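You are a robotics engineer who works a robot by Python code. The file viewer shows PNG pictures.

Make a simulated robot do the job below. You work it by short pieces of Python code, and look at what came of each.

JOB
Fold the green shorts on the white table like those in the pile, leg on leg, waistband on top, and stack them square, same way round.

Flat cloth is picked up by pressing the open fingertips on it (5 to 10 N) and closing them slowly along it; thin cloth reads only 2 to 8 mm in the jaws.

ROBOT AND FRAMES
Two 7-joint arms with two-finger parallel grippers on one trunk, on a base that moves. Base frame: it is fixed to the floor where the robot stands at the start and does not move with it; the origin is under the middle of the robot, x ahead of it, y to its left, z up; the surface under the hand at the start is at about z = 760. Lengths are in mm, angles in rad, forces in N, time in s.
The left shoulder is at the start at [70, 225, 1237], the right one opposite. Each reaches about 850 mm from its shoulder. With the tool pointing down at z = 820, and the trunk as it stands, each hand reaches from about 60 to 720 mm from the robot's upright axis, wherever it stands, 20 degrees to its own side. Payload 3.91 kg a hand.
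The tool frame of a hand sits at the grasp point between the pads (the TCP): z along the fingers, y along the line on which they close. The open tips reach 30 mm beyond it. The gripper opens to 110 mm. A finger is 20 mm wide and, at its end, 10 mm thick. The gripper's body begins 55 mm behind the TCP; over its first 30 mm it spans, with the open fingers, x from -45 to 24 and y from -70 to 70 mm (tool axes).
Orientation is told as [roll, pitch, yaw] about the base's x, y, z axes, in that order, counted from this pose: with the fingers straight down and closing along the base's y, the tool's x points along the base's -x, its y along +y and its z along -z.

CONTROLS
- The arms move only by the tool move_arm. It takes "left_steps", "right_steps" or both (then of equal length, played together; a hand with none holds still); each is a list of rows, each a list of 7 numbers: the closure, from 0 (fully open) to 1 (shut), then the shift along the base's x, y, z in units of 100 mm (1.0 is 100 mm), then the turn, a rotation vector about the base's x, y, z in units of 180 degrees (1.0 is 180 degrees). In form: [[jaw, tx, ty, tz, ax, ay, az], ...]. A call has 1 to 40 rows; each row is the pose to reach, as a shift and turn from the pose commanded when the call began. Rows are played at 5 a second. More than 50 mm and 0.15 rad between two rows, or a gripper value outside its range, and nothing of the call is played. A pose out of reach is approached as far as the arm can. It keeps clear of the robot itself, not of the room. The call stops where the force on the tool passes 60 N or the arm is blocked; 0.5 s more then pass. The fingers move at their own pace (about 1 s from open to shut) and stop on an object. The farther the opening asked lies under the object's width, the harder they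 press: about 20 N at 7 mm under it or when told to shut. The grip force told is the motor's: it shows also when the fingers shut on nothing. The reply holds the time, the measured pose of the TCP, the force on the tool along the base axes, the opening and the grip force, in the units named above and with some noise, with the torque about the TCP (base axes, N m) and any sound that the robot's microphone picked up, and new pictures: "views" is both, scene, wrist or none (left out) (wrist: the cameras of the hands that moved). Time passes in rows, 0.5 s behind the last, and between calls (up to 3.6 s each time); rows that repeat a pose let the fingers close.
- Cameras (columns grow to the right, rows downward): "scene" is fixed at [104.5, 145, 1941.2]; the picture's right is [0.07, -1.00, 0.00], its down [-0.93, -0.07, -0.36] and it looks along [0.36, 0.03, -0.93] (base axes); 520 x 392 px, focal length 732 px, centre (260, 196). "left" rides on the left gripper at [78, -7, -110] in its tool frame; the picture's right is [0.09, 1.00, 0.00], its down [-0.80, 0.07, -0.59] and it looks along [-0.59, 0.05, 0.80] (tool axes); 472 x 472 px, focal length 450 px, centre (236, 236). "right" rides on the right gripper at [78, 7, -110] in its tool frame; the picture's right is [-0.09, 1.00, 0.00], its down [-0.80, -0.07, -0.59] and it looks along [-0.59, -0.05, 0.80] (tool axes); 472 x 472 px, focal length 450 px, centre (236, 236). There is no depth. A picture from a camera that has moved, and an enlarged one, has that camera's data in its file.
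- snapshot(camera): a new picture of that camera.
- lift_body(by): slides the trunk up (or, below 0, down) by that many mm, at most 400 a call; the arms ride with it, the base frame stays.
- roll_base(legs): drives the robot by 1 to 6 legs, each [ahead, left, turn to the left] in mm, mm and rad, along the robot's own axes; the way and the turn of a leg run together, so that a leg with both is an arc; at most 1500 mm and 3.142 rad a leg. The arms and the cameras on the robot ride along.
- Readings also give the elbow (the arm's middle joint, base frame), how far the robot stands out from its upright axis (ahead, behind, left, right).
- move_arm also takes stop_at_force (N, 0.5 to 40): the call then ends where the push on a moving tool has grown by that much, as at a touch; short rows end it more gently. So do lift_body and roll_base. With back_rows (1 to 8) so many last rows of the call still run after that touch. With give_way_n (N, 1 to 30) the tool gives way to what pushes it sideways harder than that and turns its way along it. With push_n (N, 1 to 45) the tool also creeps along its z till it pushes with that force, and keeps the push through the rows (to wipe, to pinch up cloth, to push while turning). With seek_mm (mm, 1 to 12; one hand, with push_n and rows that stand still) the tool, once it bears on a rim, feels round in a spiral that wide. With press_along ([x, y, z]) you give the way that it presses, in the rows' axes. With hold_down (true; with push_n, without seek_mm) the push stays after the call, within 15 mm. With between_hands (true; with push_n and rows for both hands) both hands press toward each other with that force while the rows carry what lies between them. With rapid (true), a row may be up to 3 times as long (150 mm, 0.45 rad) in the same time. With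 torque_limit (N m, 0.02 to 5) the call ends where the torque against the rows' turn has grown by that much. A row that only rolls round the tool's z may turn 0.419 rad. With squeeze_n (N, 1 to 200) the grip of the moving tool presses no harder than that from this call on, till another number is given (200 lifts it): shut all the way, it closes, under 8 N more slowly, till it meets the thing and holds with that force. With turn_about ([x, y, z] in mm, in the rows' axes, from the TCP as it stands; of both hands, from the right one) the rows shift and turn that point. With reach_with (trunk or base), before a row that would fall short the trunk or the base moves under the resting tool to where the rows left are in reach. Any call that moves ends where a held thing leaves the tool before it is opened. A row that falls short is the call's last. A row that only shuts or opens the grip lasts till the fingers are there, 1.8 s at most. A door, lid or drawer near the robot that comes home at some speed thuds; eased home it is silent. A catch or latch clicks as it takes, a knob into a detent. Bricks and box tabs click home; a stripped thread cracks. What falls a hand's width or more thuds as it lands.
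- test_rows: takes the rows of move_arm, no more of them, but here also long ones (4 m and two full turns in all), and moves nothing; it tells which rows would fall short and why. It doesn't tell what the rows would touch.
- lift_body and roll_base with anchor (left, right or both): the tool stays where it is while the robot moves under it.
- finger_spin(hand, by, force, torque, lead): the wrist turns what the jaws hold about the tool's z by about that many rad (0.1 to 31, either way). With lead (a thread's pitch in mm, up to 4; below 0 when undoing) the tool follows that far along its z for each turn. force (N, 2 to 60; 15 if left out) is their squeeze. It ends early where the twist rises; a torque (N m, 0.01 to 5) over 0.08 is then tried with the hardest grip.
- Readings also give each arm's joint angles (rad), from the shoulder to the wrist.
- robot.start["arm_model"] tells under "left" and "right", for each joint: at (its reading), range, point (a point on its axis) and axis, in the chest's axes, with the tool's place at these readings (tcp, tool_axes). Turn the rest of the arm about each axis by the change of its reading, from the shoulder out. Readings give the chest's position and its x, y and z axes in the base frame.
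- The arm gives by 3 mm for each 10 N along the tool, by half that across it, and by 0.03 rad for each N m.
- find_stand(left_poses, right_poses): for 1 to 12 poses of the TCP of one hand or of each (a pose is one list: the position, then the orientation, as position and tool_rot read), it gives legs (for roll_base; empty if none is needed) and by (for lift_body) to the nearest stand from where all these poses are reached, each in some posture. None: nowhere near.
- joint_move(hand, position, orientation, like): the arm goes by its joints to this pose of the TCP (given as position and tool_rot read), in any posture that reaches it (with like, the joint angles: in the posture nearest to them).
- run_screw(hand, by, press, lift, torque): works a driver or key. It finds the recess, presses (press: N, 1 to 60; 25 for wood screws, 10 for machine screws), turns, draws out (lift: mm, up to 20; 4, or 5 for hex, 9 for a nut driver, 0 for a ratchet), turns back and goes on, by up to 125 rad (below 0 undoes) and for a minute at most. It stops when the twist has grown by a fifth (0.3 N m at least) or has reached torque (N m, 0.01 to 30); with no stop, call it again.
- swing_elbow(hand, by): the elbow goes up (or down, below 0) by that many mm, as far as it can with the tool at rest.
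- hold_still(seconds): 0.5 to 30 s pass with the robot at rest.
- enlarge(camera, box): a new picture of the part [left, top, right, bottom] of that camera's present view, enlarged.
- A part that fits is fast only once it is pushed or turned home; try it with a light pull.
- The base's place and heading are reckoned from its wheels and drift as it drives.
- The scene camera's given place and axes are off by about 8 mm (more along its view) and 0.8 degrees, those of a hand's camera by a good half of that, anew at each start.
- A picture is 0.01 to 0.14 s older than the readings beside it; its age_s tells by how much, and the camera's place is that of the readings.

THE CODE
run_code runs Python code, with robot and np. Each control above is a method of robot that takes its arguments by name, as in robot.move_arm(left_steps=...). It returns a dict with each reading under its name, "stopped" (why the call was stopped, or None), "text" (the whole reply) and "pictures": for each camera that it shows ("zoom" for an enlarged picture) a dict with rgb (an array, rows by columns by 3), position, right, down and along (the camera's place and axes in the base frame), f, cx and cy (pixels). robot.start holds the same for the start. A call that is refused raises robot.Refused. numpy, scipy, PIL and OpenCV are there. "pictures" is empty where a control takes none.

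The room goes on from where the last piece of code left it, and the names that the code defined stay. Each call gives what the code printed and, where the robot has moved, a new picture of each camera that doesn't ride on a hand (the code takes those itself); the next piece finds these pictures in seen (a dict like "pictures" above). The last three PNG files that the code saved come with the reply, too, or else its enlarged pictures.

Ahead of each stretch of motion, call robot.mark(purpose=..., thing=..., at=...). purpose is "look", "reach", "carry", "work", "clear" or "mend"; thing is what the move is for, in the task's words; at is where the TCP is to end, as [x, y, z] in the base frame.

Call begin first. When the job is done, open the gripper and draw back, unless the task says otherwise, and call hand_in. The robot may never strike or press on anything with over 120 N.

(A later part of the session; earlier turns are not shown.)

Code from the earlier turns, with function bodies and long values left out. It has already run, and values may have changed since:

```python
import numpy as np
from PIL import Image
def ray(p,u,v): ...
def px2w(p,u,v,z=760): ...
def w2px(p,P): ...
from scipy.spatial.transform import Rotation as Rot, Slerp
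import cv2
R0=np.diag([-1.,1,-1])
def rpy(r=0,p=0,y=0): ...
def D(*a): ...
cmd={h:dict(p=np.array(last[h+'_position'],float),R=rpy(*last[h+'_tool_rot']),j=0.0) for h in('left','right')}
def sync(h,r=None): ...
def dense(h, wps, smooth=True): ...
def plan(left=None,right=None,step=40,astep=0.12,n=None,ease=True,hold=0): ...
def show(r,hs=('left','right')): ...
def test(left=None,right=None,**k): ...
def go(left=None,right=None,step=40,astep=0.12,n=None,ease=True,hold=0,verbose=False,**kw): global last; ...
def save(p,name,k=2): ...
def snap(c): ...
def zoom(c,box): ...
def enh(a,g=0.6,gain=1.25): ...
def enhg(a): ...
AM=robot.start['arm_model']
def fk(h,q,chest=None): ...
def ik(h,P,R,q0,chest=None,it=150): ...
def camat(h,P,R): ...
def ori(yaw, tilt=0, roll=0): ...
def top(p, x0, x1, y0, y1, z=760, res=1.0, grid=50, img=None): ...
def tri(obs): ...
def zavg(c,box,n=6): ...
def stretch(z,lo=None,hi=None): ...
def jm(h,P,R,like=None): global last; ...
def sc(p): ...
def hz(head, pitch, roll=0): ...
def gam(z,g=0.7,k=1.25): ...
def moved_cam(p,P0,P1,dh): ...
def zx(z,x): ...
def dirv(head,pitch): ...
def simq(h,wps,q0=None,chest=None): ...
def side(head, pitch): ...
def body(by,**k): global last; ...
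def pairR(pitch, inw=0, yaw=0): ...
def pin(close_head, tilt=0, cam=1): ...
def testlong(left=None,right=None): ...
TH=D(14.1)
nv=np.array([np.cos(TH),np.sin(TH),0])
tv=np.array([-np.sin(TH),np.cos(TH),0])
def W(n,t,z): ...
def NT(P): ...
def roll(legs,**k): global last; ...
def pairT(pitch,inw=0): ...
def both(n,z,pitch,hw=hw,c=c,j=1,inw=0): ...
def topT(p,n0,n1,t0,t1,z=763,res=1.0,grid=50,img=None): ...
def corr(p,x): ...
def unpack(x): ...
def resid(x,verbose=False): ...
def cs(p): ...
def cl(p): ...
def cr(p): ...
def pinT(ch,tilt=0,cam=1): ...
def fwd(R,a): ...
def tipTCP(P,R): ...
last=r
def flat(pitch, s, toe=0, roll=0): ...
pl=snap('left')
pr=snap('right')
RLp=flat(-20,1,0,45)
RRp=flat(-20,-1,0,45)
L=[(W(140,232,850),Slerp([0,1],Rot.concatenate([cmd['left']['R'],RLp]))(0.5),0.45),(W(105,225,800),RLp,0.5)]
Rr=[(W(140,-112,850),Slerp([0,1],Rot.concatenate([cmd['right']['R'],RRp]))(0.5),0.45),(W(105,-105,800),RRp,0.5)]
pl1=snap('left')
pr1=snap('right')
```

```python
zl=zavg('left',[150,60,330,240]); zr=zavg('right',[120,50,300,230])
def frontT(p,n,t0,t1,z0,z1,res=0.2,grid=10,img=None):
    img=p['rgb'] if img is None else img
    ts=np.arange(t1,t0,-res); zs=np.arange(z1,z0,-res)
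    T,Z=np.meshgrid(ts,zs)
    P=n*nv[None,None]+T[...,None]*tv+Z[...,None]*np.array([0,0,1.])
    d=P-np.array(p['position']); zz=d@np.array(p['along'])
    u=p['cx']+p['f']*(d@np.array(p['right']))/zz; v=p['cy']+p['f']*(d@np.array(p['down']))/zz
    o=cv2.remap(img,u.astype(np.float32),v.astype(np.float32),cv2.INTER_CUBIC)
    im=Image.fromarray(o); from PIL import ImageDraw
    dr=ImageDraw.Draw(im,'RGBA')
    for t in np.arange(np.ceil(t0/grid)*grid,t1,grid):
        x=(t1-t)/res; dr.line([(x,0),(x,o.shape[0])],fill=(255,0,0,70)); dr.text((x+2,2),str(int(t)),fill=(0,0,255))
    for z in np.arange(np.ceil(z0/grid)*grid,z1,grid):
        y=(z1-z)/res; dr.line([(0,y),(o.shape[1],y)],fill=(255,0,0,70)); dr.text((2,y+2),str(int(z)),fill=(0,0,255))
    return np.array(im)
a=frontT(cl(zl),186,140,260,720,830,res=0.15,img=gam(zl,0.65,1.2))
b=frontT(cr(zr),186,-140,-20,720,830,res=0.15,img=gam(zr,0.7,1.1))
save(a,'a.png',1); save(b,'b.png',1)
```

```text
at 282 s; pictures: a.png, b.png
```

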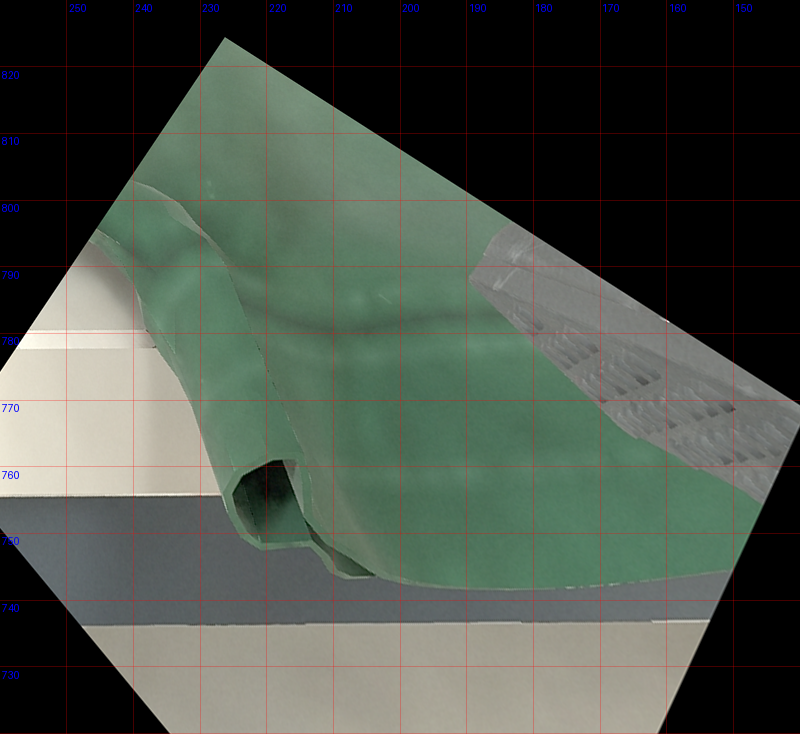

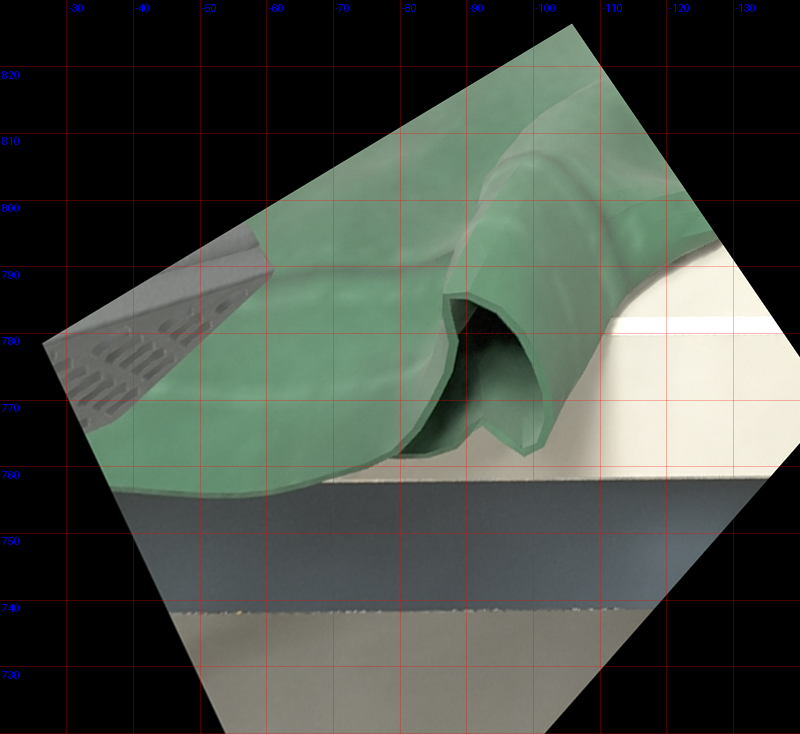

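```python
z1=zavg('left',[180,0,340,160]); z2=zavg('right',[100,0,260,160]); z3=zavg('left',[190,110,330,290])
save(gam(z1,0.7,1.2),'a.png',2); save(gam(z2,0.8,1.1),'b.png',2); save(gam(z3,0.6,1.2),'c.png',2)
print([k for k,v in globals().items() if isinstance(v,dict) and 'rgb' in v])
```

```text
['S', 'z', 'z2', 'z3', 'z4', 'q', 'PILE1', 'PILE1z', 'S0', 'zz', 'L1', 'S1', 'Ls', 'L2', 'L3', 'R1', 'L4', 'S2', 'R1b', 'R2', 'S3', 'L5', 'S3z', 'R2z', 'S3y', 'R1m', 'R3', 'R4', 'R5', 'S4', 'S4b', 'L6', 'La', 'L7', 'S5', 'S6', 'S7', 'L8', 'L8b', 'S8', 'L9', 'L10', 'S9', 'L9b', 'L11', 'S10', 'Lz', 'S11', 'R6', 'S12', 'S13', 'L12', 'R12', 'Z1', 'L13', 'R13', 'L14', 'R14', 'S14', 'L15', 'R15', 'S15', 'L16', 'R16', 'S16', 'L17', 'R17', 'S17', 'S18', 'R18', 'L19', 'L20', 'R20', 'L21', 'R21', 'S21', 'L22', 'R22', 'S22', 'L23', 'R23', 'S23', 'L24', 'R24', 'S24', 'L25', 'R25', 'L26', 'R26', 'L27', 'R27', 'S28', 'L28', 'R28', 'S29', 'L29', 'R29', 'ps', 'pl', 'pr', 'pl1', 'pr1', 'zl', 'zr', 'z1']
at 282 s; pictures: a.png, b.png, c.png
```

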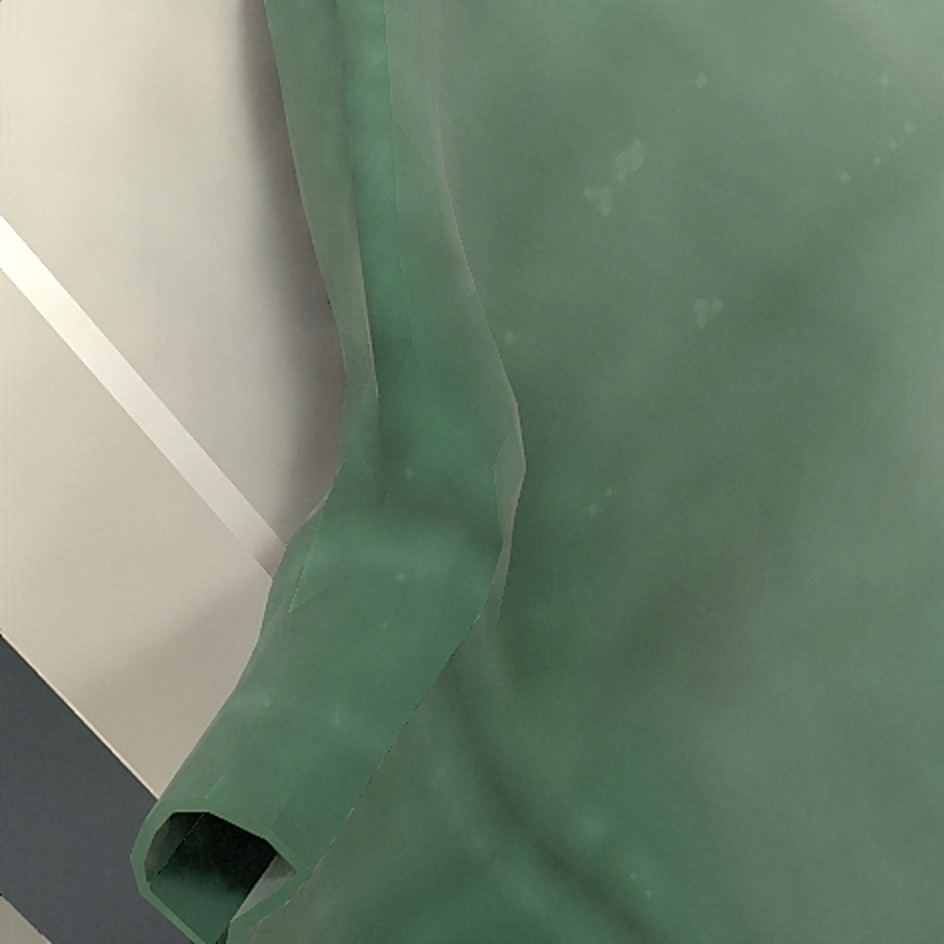

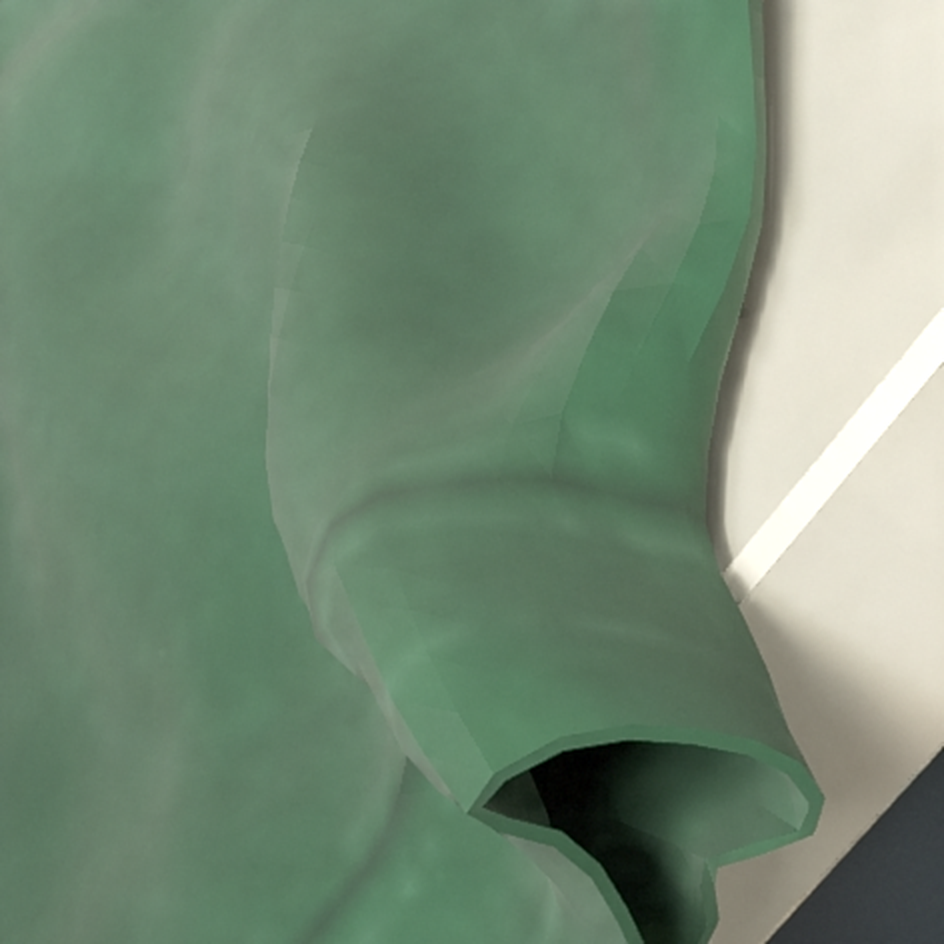

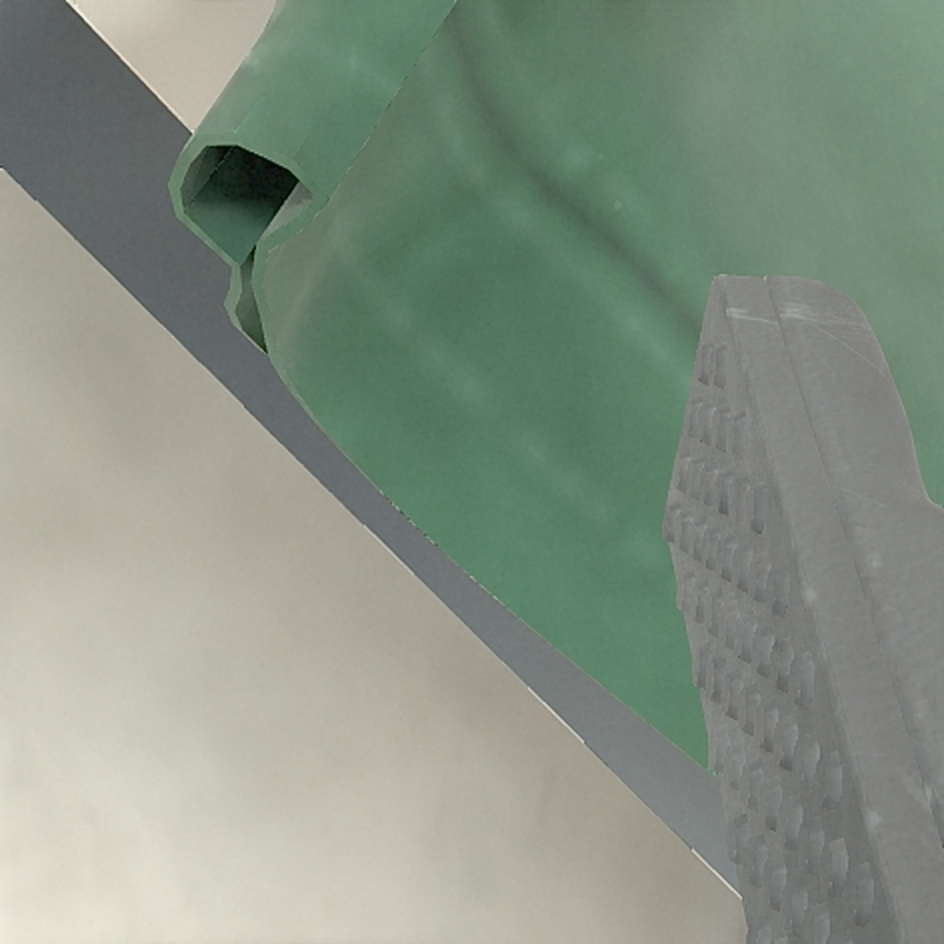

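```python
def fp(p,n,t,z): return w2px(p,W(n,t,z))
for nm,pa,uv,pb,tz in [('L crease',cl(pl),(531/2,355/2),cl(zl),(215,760)),('L outer',cl(pl),(497/2,340/2),cl(zl),(225.5,755)),('R crease',cr(pr),(336/2,371/2),cr(zr),(-87,786)),('R outer',cr(pr),(405/2,354/2),cr(zr),(-102.5,769))]:
    X,res=tri([(pa,*uv),(pb,*fp(pb,186,*tz))]); print(nm,NT(X).round(1),res)
# table edge check from these views
for pb,t,z in[(cl(zl),245,779),(cr(zr),-125,781.5)]:
    u,v=fp(pb,186,t,z); print('edge',NT(px2w(pb,u,v,759.5)).round(1))
for pa,uv in [(cl(pl),(250/2,180/2)),(cr(pr),(700/2,167/2))]: print('edge earlier',NT(px2w(pa,*uv,759.5)).round(1))
```

```text
L crease [181.9 215.1 763.1] [1.7 1.7]
L outer [184.1 224.4 756.4] [1.7 1.7]
R crease [185.  -88.6 786.6] [1.1 1.1]
R outer [ 184.8 -104.   769.9] [1. 1.]
edge [216.1 237.4 759.5]
edge [ 221.4 -116.5  759.5]
edge earlier [221.3 291.8 759.5]
edge earlier [ 224.8 -182.8  759.5]
at 282 s; pictures: none, as the robot has not moved
```

```python
RLg=flat(0,1,0,30); RRg=flat(0,-1,0,-40)
L=[(W(142,217,756),RLg,0.5)]; Rr=[(W(142,-100,764),RRg,0.54)]
r=test(L+[(W(180,217,756),RLg,0.5)],Rr+[(W(180,-100,764),RRg,0.54)])
simq('left',L); simq('right',Rr)
```

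```text
every row is in reach
    left [ 85. 245. 756.] [-0.21 -0.1  -0.31  0.52  0.77  1.16 -1.53] 0.0 0.0 [-197.  201. 1086.]
    right [162. -62. 764.] [-0.23 -0.09 -0.38  0.57  0.85  1.1  -0.26] 0.0 0.0 [-112. -168. 1086.]
at 282 s; pictures: scene
```

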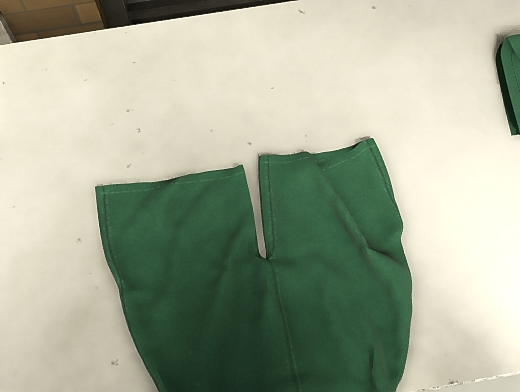

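```python
robot.mark(purpose="mend",thing="waistband of the green shorts, both ends",at=W(180,217,756).tolist())
r=go(L,Rr)
pl2=snap('left'); pr2=snap('right')
def ov(p,R,P,w,img=None,k=2):
    from PIL import ImageDraw
    im=Image.fromarray(gam(p) if img is None else img).resize((p['rgb'].shape[1]*k,p['rgb'].shape[0]*k),Image.LANCZOS); d=ImageDraw.Draw(im)
    M=R.as_matrix()@R0
    for dz,col in((4,'red'),(30,'yellow')):
        pts=[tuple(w2px(p,P+M@np.array([a,b,dz]))*k) for a,b in((10,w/2),(10,-w/2),(-10,-w/2),(-10,w/2),(10,w/2))]
        d.line(pts,fill=col)
    return np.array(im)
save(ov(cl(pl2),RLg,W(180,217,756),55),'l.png',1); save(ov(cr(pr2),RRg,W(180,-100,764),50),'r.png',1)
```

```text
t 285.5 stopped None
  left [84.4, 245.5, 756.3] [ 90.   30.1 -75.9] F [2.5, -0.9, -3.0] w 54.7 g 0.0 q [-0.112, -0.148, -0.298, 0.319, 0.962, 1.225, -1.346] elb [-164.0, 197.0, 1085.0]
  right [161.3, -62.2, 764.0] [-89.8 -40.  103.8] F [1.6, 0.9, -0.1] w 51.9 g 0.1 q [-0.176, -0.12, -0.403, 0.445, 1.002, 1.117, -0.113] elb [-97.0, -153.0, 1086.0]
at 286 s; pictures: scene, l.png, r.png
```

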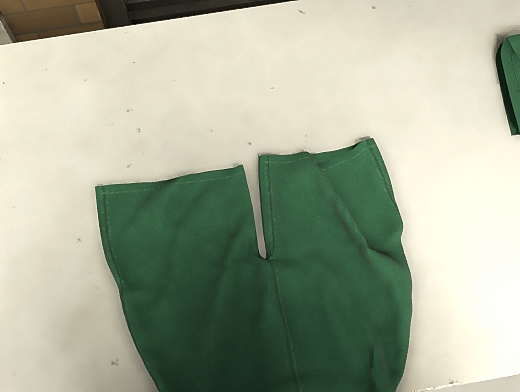

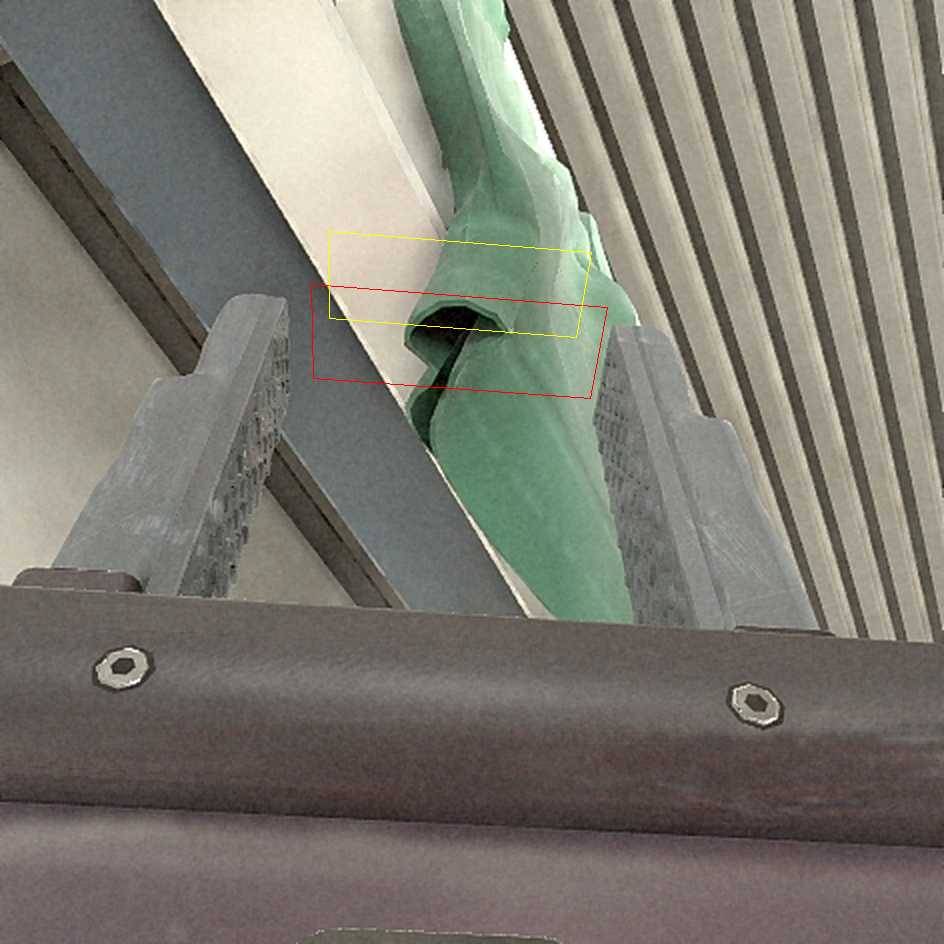

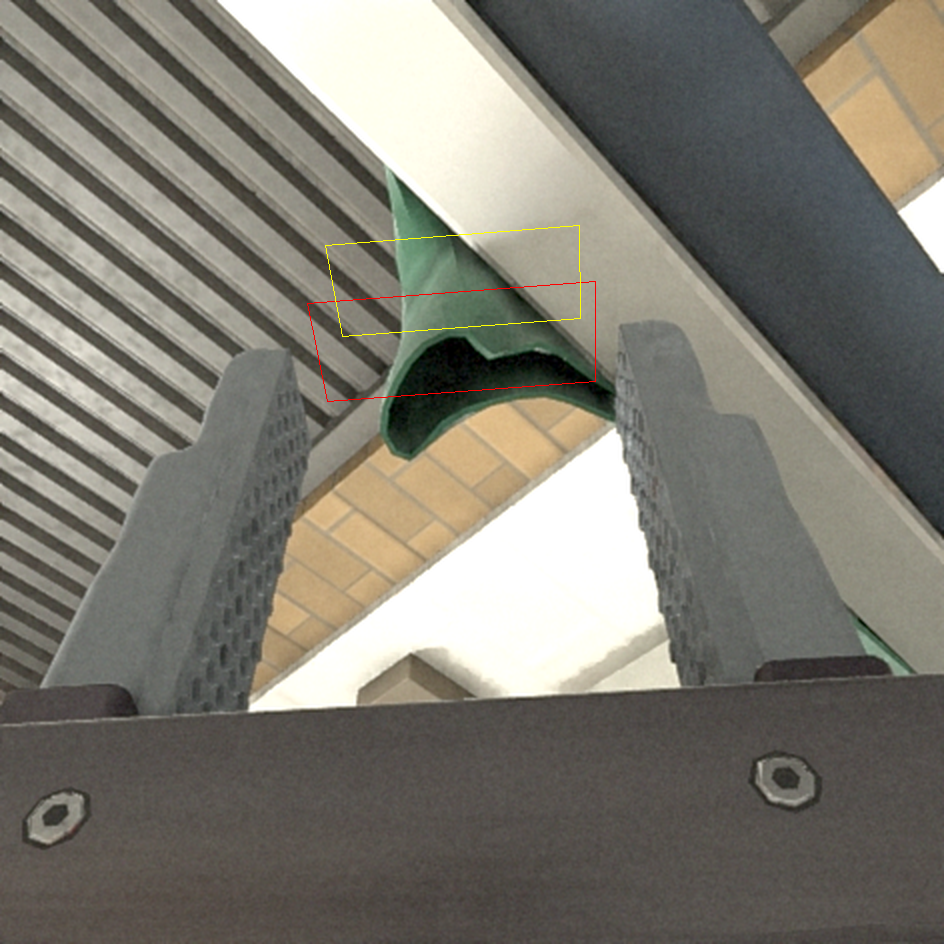

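```python
def edge_from(obs):
    # line parallel to t: intersect rays in the (n,z) plane
    A=[];b=[]
    for p,u,v in obs:
        o,d=ray(p,u,v); o=NT(o); d=NT(d); A.append([d[2],-d[0]]); b.append(d[2]*o[0]-d[0]*o[2])
    return np.linalg.lstsq(np.array(A),np.array(b),rcond=None)[0].round(1)
print('L lower edge of top',edge_from([(cl(pl1),155/2,0),(cl(pl2),155/2,0)]))
print('L upper edge',edge_from([(cl(pl1),284/2,0),(cl(pl2),322/2,0)]))
print('R lower edge of top',edge_from([(cr(pr1),750/2,0),(cr(pr2),432/2,0)]))
print('R upper edge',edge_from([(cr(pr1),452/2,197/2),(cr(pr2),217/2,0)]))
```

```text
L lower edge of top [221.4 727. ]
L upper edge [219.9 755.9]
R lower edge of top [220.8 731.9]
R upper edge [220.3 759.1]
at 286 s; pictures: none, as the robot has not moved
```

```python
RRg=flat(0,-1,0,-29)
robot.mark(purpose="mend",thing="waistband of the green shorts, grip at both side seams",at=W(183,216,757).tolist())
L=[(W(183,216,757),RLg,0.42)]; Rr=[(W(183,-101,763.5),RRg,0.54)]
r=go(L,Rr,step=14)
def grip(jl=None,jr=None,seq=(0.7,0.85,1.0,1.0,1.0),**kw):
    global last
    k={}
    if jl is not None: k['left_steps']=[[float(j),0,0,0,0,0,0] for j in jl]
    if jr is not None: k['right_steps']=[[float(j),0,0,0,0,0,0] for j in jr]
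    r=robot.move_arm(**k,**kw); last=r
    if jl is not None: cmd['left']['j']=jl[-1]
    if jr is not None: cmd['right']['j']=jr[-1]
    show(r); return r
pl3=snap('left'); pr3=snap('right')
save(gam(pl3),'l.png',2); save(gam(pr3),'r.png',2)
```

```text
t 287.0 stopped None
  left [124.6, 254.2, 756.8] [ 89.8  30.1 -76. ] F [3.7, 0.1, -2.9] w 63.7 g 0.0 q [-0.033, -0.147, -0.323, 0.29, 0.916, 1.164, -1.377] elb [-141.0, 203.0, 1085.0]
  right [202.1, -53.1, 763.6] [-89.8 -29.  103.8] F [-0.1, -0.1, -0.7] w 51.9 g 0.0 q [-0.066, -0.133, -0.412, 0.353, 0.991, 1.08, -0.291] elb [-66.0, -142.0, 1084.0]
at 287 s; pictures: scene, l.png, r.png
```

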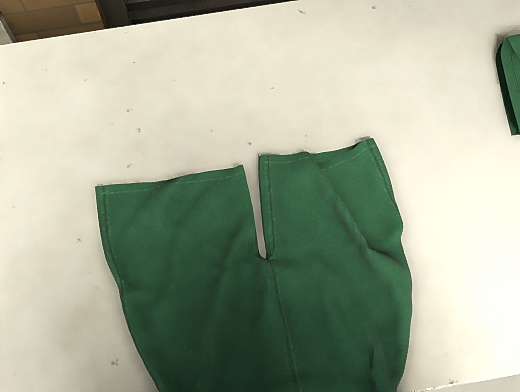

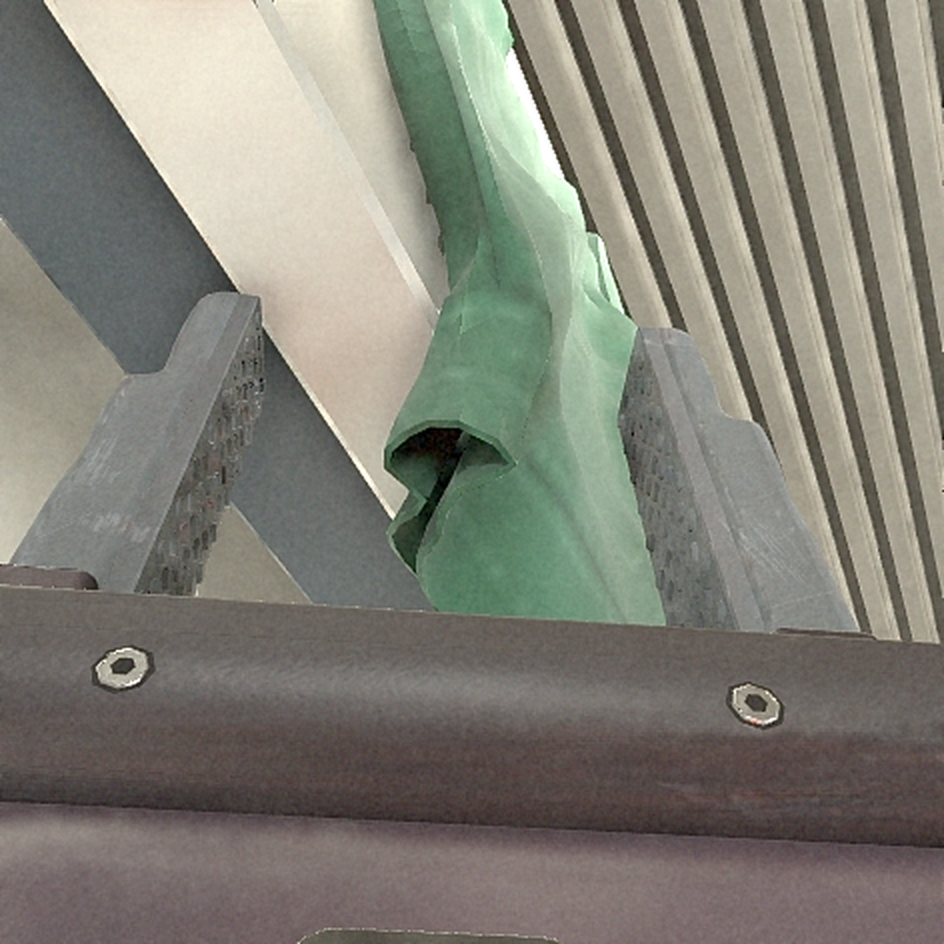

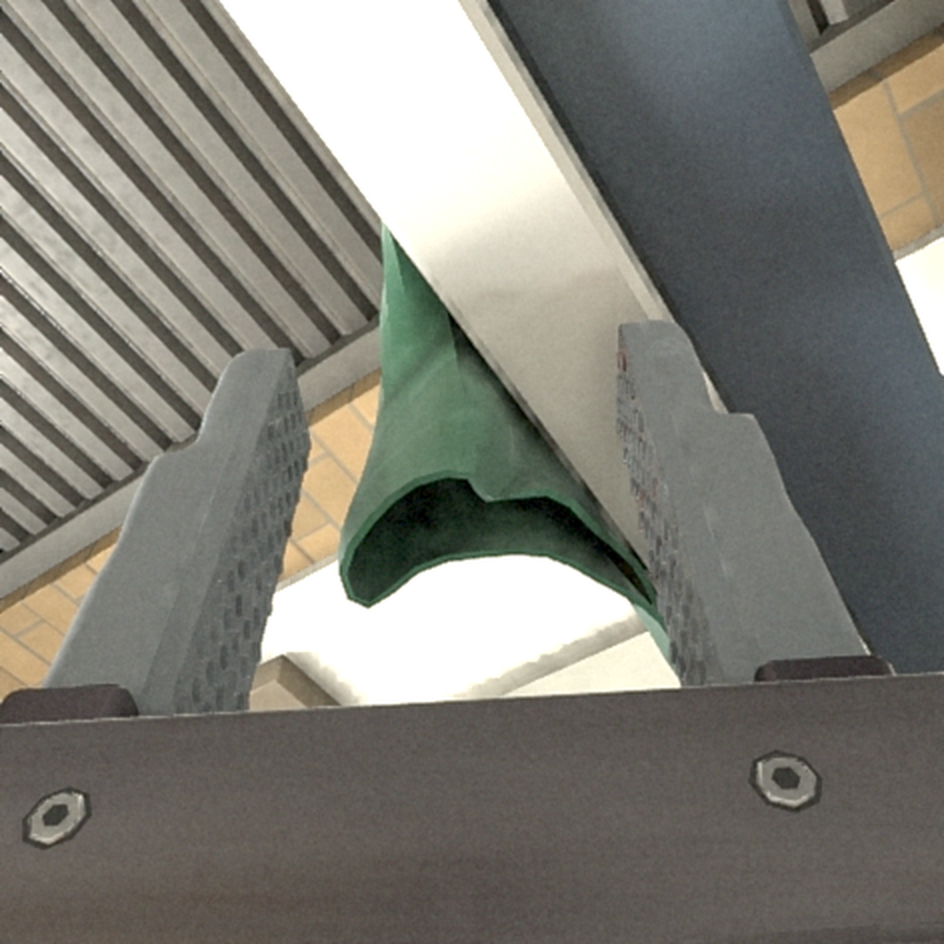

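```python
L=[(W(183,216,757),RLg,0.85)]; Rr=[(W(183,-101,763.5),RRg,0.85)]
r=robot.move_arm(left_steps=[[j,0,0,0,0,0,0] for j in (0.6,0.75,0.85,1,1)],right_steps=[[j,0,0,0,0,0,0] for j in (0.65,0.76,0.85,1,1)]); last=r; cmd['left']['j']=cmd['right']['j']=1.0; show(r)
zl=zavg('left',[140,110,320,300],3); zr=zavg('right',[140,130,330,340],3)
save(gam(zl),'l.png',2); save(gam(zr),'r.png',2)
```

```text
t 299.0 stopped None
  left [123.9, 253.8, 757.0] [ 89.7  30.  -76.1] F [3.6, -0.5, -2.6] w 6.2 g 2.8 q [-0.035, -0.145, -0.33, 0.29, 0.923, 1.159, -1.37] elb [-142.0, 202.9, 1085.0]
  right [202.0, -53.3, 763.5] [-89.8 -28.9 103.8] F [1.3, 1.3, -0.2] w 3.5 g 8.4 q [-0.065, -0.133, -0.41, 0.351, 0.99, 1.084, -0.295] elb [-66.0, -142.0, 1084.0]
at 299 s; pictures: scene, l.png, r.png
```

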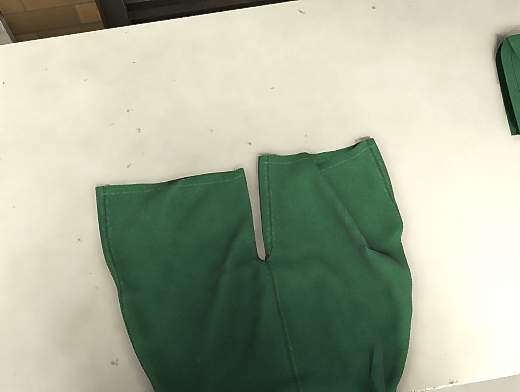

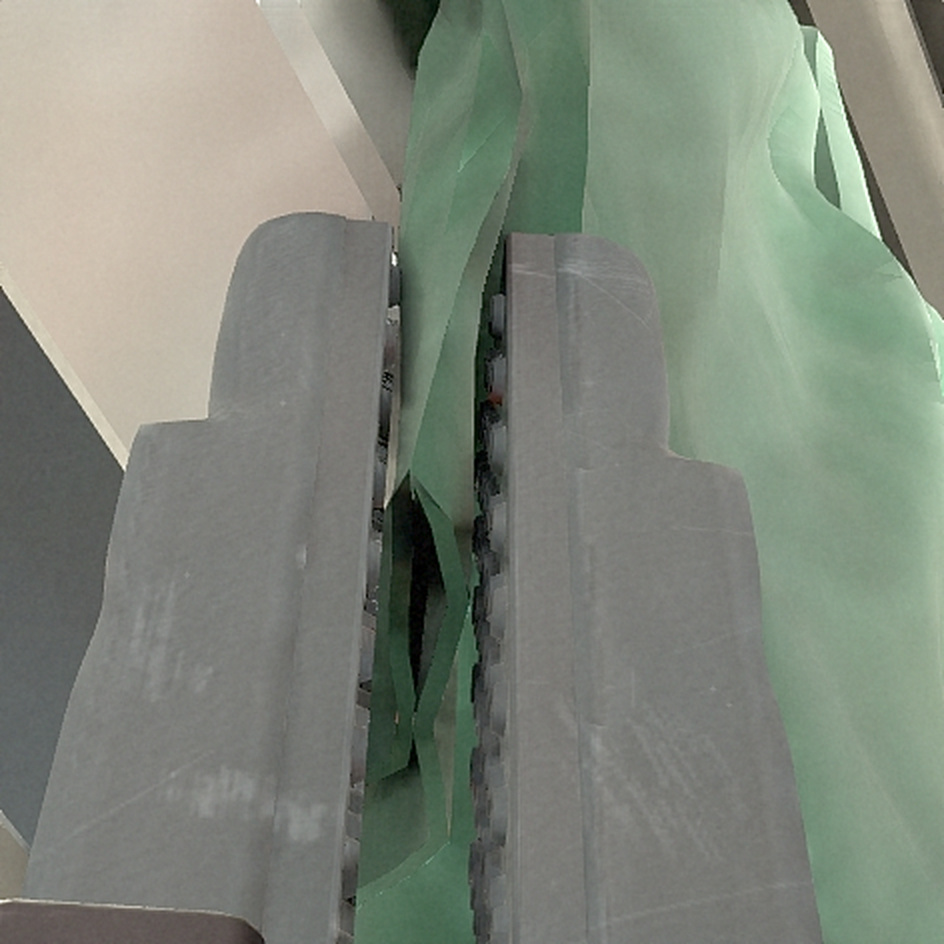

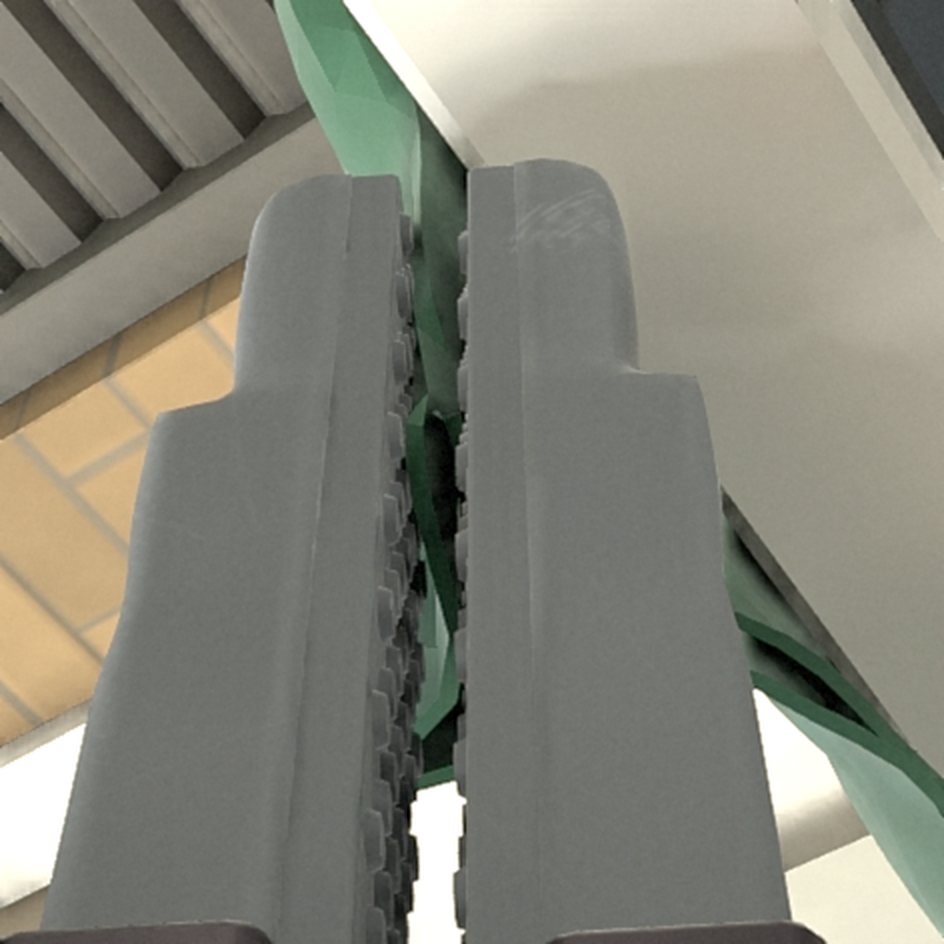

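```python
r=robot.snapshot(camera='left'); print({k:v for k,v in r.items() if 'width' in k or 'gripper' in k or k=='time'}); print(last['text'])
```

```text
{}
time: 299.0
left_position: [123.9, 253.8, 757.0]
left_tool_rot: [1.566, 0.524, -1.328]
left_contact_force: [3.6, -0.5, -2.6]
left_mean force: [3.77, -0.18, -3.05]
left_moment: [-0.18, -0.79, 1.0]
left_width: 6.2
left_gripper_force: 2.8
left_joint angles: [-0.035, -0.145, -0.33, 0.29, 0.923, 1.159, -1.37]
left_elbow: [-142.0, 202.9, 1085.0]
right_position: [202.0, -53.3, 763.5]
right_tool_rot: [-1.567, -0.504, 1.812]
right_contact_force: [1.3, 1.3, -0.2]
right_mean force: [1.21, 1.25, -0.44]
right_moment: [-0.12, 0.01, -0.37]
right_width: 3.5
right_gripper_force: 8.4
right_joint angles: [-0.065, -0.133, -0.41, 0.351, 0.99, 1.084, -0.295]
right_elbow: [-66.0, -142.0, 1084.0]
left joints allow a turn about the tool's z of: [0.0, -5.934]
right joints allow a turn about the tool's z of: [5.061, 0.0]
trunk travel left (down, up): [-876.0, 64.0]
robot x, y, heading: [-176.6, 14.1, 0.247]
stands out: [380.0, 260.0, 290.0, 290.0]
chest position: [-174.1, 13.7, 1380.8]
chest axes: [[0.9701, 0.2426, -0.0012], [-0.2426, 0.9701, 0.0001], [0.0012, 0.0002, 1.0]]
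at 299 s; pictures: none, as the robot has not moved
```

```python
robot.mark(purpose="mend",thing="waistband of the green shorts, draw it straight",at=W(183,-138,772).tolist())
RL=flat(0,1,0,5); RR=flat(0,-1,0,5)
L=[(W(181,223,772),RL,1.0)]; Rr=[(W(181,-138,772),RR,1.0)]
r=go(L,Rr,step=12,astep=0.1,hold=1)
pl4=snap('left'); pr4=snap('right')
save(gam(pl4),'l.png',2); save(gam(pr4),'r.png',2)
```

```text
t 301.1 stopped None
  left [121.1, 260.4, 772.2] [ 89.8   4.9 -76.1] F [5.5, -0.4, -2.1] w 3.4 g 20.3 q [-0.161, -0.04, -0.522, 0.557, 0.988, 0.951, -0.895] elb [-187.0, 220.0, 1083.0]
  right [209.0, -88.9, 772.0] [-90.    4.9 104. ] F [1.9, 3.0, -3.0] w 3.5 g 8.1 q [-0.042, -0.075, -0.552, 0.288, 1.203, 0.977, -0.623] elb [-57.0, -155.0, 1082.0]
at 301 s; pictures: scene, l.png, r.png
```

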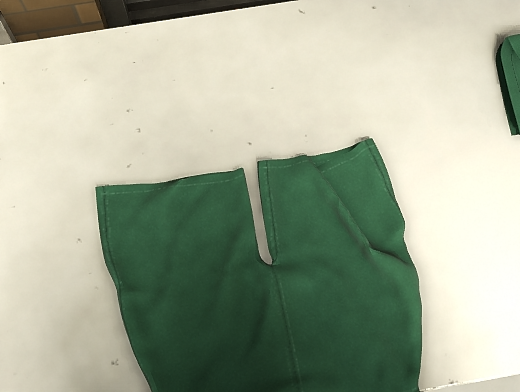

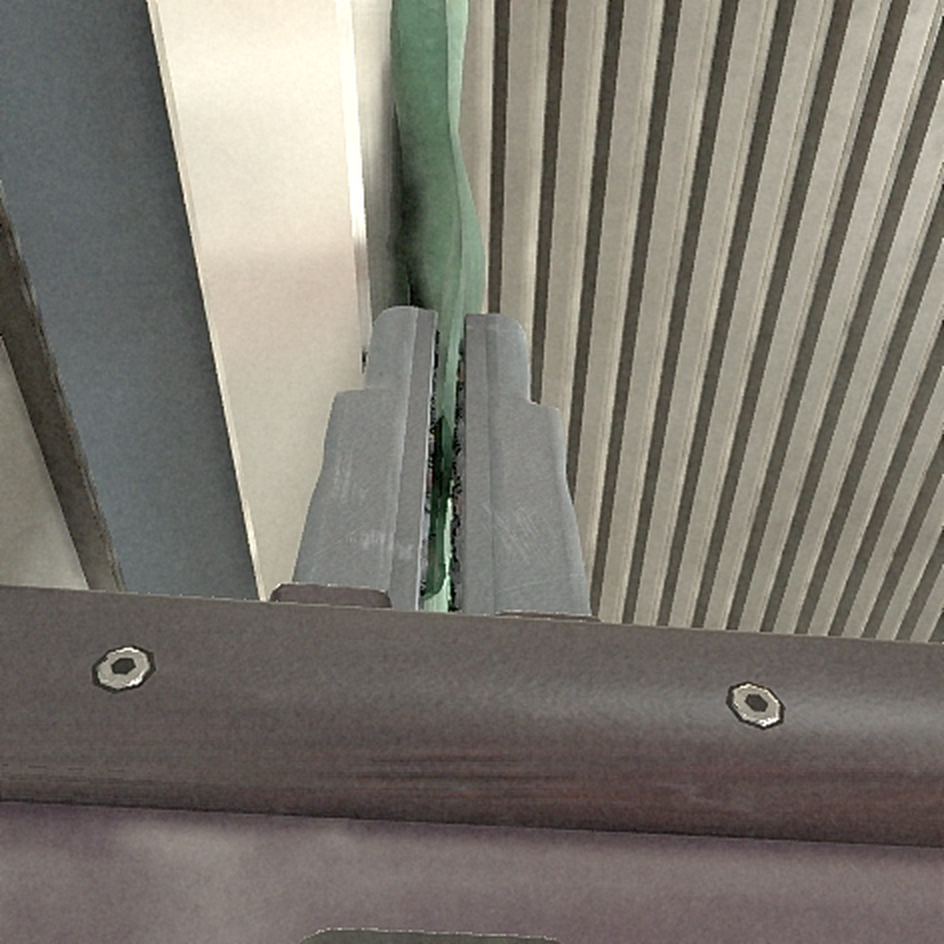

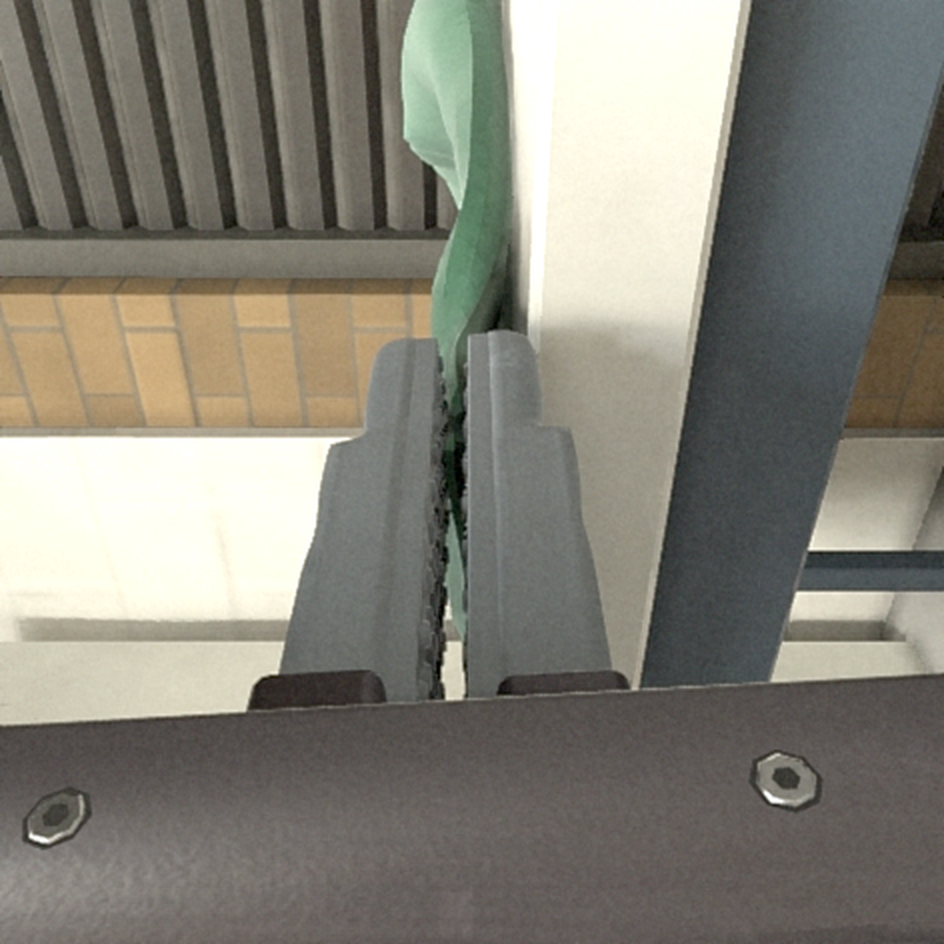

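```python
am=robot.start['arm_model']
print([np.round(j['range'],2).tolist() for j in am['right']['joints']] if 'joints' in am['right'] else am['right'])
def pose6(P,R): return [*[float(x) for x in P],*[float(x) for x in R.as_euler('xyz')]]
c=60
def foldposes(c,pitch=-25,tilt=30,N=7,rmax=170):
    Lp=[];Rp=[]
    for a in np.linspace(0,180,N):
        ca,sa=np.cos(D(a)),np.sin(D(a))
        Rp.append((W(181,c-182*ca,778+168*sa),flat(pitch,-1,0,a*rmax/180)))
        Lp.append((W(620,c-280*ca,790+255*sa),pinT(90,tilt)))
    return Lp,Rp
Lp,Rp=foldposes(c)
r=robot.find_stand(left_poses=[pose6(*p) for p in Lp],right_poses=[pose6(*p) for p in Rp]); print(r['text'])
```

```text
{'at': [2.63545, 0.10856, -2.178, 2.27067, -0.56566, 0.56374, -2.58867], 'range': [[-1.15192, 2.96706], [-0.40143, 2.56563], [-2.56563, 2.56563], [0.03491, 2.51327], [-1.46608, 1.46608], [-2.00713, 2.00713], [-3.00197, 3.00197]], 'point': [[66.3, -156.9, 0.2], [66.3, -226.9, 0.0], [109.4, -236.8, 78.4], [220.9, -243.5, 257.4], [265.6, -36.4, 65.6], [300.0, -15.2, 2.5], [300.3, -15.0, -52.5]], 'axis': [[0.0, -1.0, -0.0015], [0.8761, 0.0007, -0.4822], [0.4794, -0.1097, 0.8707], [-0.6896, 0.5665, 0.451], [0.7163, 0.4421, 0.5399], [-0.5252, 0.851, -0.0002], [0.0056, 0.0033, -1.0]], 'slides': [False, False, False, False, False, False, False], 'tcp': [301.1, -14.6, -187.5], 'tool_axes': [[-1.0, 0.0, -0.0056], [0.0, 1.0, 0.0033], [0.0056, 0.0033, -1.0]]}
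legs: None
by: None
at 301 s; pictures: scene
```

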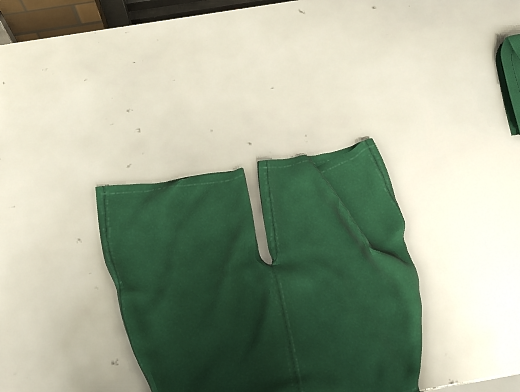

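```python
def curbase():
    x,y,h=last['robot x, y, heading']; return np.array([x,y,0.]),h,last['chest position'][2]
def emul(P,R,base):
    # base=(n,t,dh_deg,chest z): pose as it would be relative to the present stand
    b0,h0,cz0=curbase(); b1=W(base[0],base[1],0); h1=TH+D(base[2])
    Q=Rot.from_euler('z',h0-h1)
    return Q.apply(np.array(P)-b1)+b0+np.array([0,0,cz0-base[3]]), Q*R
def chestof(base):
    return (W(base[0],base[1],base[3]),Rot.from_euler('z',TH+D(base[2])).as_matrix())
def Rfold(a,b): return Rot.from_rotvec(-nv*D(a))*flat(b,-1)
def follow(h,seq,q0,pr=True):
    q=np.array(q0,float); worst=0
    lo,hi=np.array(AM[h]['range']).T
    for P,R,b in seq:
        q,e,a,el=ik(h,P,R,q,chestof(b)); worst=max(worst,e+a*100)
        if pr: print('  ',h,NT(P).round(),b,q.round(2),round(e,1),round(a,2),'el',(NT(el)-np.array([b[0],b[1],0])).round())
    return q,worst
c=60
print((Rfold(90,0).as_matrix()@R0)[:,0].round(2))
b1=(-50,c-170,0,1230); b2=(-50,c+20,0,1230)
Rs=[(W(181,c-182,780),Rfold(0,-25),b1),(W(181,c-160,860),Rfold(35,-5),b1),(W(181,c-95,925),Rfold(70,25),b1),(W(181,c+95,925),Rfold(70,25),b2),(W(181,c+160,860),Rfold(115,30),b2),(W(181,c+182,790),Rfold(150,35),b2)]
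follow('right',Rs,[0.3,0.5,-1.5,1.5,1.2,0,-1])
Ls=[(W(620,c-280,790),pinT(90,33),b1),(W(620,c-230,930),pinT(90,35),b1),(W(620,c-95,1030),pinT(90,35),b1),(W(620,c+95,1030),pinT(90,35),b2),(W(620,c+230,930),pinT(90,33),b2),(W(620,c+290,795),pinT(90,30),b2)]
follow('left',Ls,[0.9,0.5,-1.5,1.0,0,0,-1]);
```

```text
[0. 0. 1.]
   right [ 181. -122.  780.] (-50, -110, 0, 1230) [-0.6   0.21 -1.14  1.76  1.15  0.08 -1.54] 0.0 0.0 el [ -93. -271.  979.]
   right [ 181. -100.  860.] (-50, -110, 0, 1230) [-0.68  0.1  -1.14  1.73  1.17  0.53 -2.21] 0.0 0.0 el [-114. -238.  990.]
   right [181. -35. 925.] (-50, -110, 0, 1230) [-0.26  0.36 -1.54  1.88  1.12  0.39 -2.88] 0.0 0.0 el [  -7. -315.  952.]
   right [181. 155. 925.] (-50, 80, 0, 1230) [-0.25  0.36 -1.55  1.88  1.13  0.39 -2.87] 0.0 0.0 el [  -4. -315.  951.]
   right [181. 220. 860.] (-50, 80, 0, 1230) [ 0.31  0.04 -2.15  1.65  1.45 -0.49 -2.98] 46.8 0.39 el [ 147. -222.  941.]
   right [181. 242. 790.] (-50, 80, 0, 1230) [ 1.   -0.35 -2.48  1.64  0.26 -1.69 -2.06] 0.1 0.0 el [ 292. -113. 1067.]
   left [ 620. -220.  790.] (-50, -110, 0, 1230) [ 0.99 -0.38 -0.84  0.17 -0.05 -0.77 -2.18] 60.4 0.07 el [ 302.   98. 1093.]
   left [ 620. -170.  930.] (-50, -110, 0, 1230) [ 0.92 -0.07 -0.8   1.02 -0.55 -1.24 -1.82] 0.0 0.0 el [ 312.  187. 1061.]
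   left [ 620.  -35. 1030.] (-50, -110, 0, 1230) [ 0.81 -0.01 -0.25  1.35 -1.   -1.52 -1.9 ] 0.0 0.0 el [ 298.  215. 1039.]
   left [ 620.  155. 1030.] (-50, 80, 0, 1230) [ 0.81 -0.01 -0.25  1.34 -1.   -1.52 -1.89] 0.0 0.0 el [ 298.  215. 1039.]
   left [620. 290. 930.] (-50, 80, 0, 1230) [ 0.69  0.36 -0.31  1.33 -1.04 -1.13 -1.86] 0.0 0.0 el [ 263.  322. 1026.]
   left [620. 350. 795.] (-50, 80, 0, 1230) [ 0.72  0.53 -0.69  1.04 -0.73 -0.7  -1.93] 0.0 0.0 el [ 253.  364. 1042.]
at 301 s; pictures: none, as the robot has not moved
```

```python
HW=182
def pair(n,c,z,pitch,hw=None,roll_=0,j=1.0):
    hw=hw or HW
    return (W(n,c+hw,z),flat(pitch,1,0,roll_),j),(W(n,c-hw,z),flat(pitch,-1,0,roll_),j)
wp=[pair(200,45,860,-20),pair(290,70,1050,-35),pair(430,170,1230,-35),pair(590,275,1295,-30)]
L=[w[0] for w in wp]; Rr=[w[1] for w in wp]
r=test(L,Rr)
b=(-50,-175,0,1380); c=50
lay=[pair(708,c,1295,-30),pair(680,c,1230,-35),pair(540,c,1080,-40),pair(400,c,940,-40),pair(280,c,830,-32),pair(183,c,782,-22)]
testlong([emul(w[0][0],w[0][1],b) for w in lay],[emul(w[1][0],w[1][1],b) for w in lay])
```

```text
every row is in reach
right hand would fall short: row 6 (row 6: the arm would meet the robot's body; short by 24.0 mm and 0.035 rad; the last pose is in reach with the trunk moved by -100.0 mm; with reach_with the robot looks for a place from which the rows are in reach)
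at 301 s; pictures: scene
```

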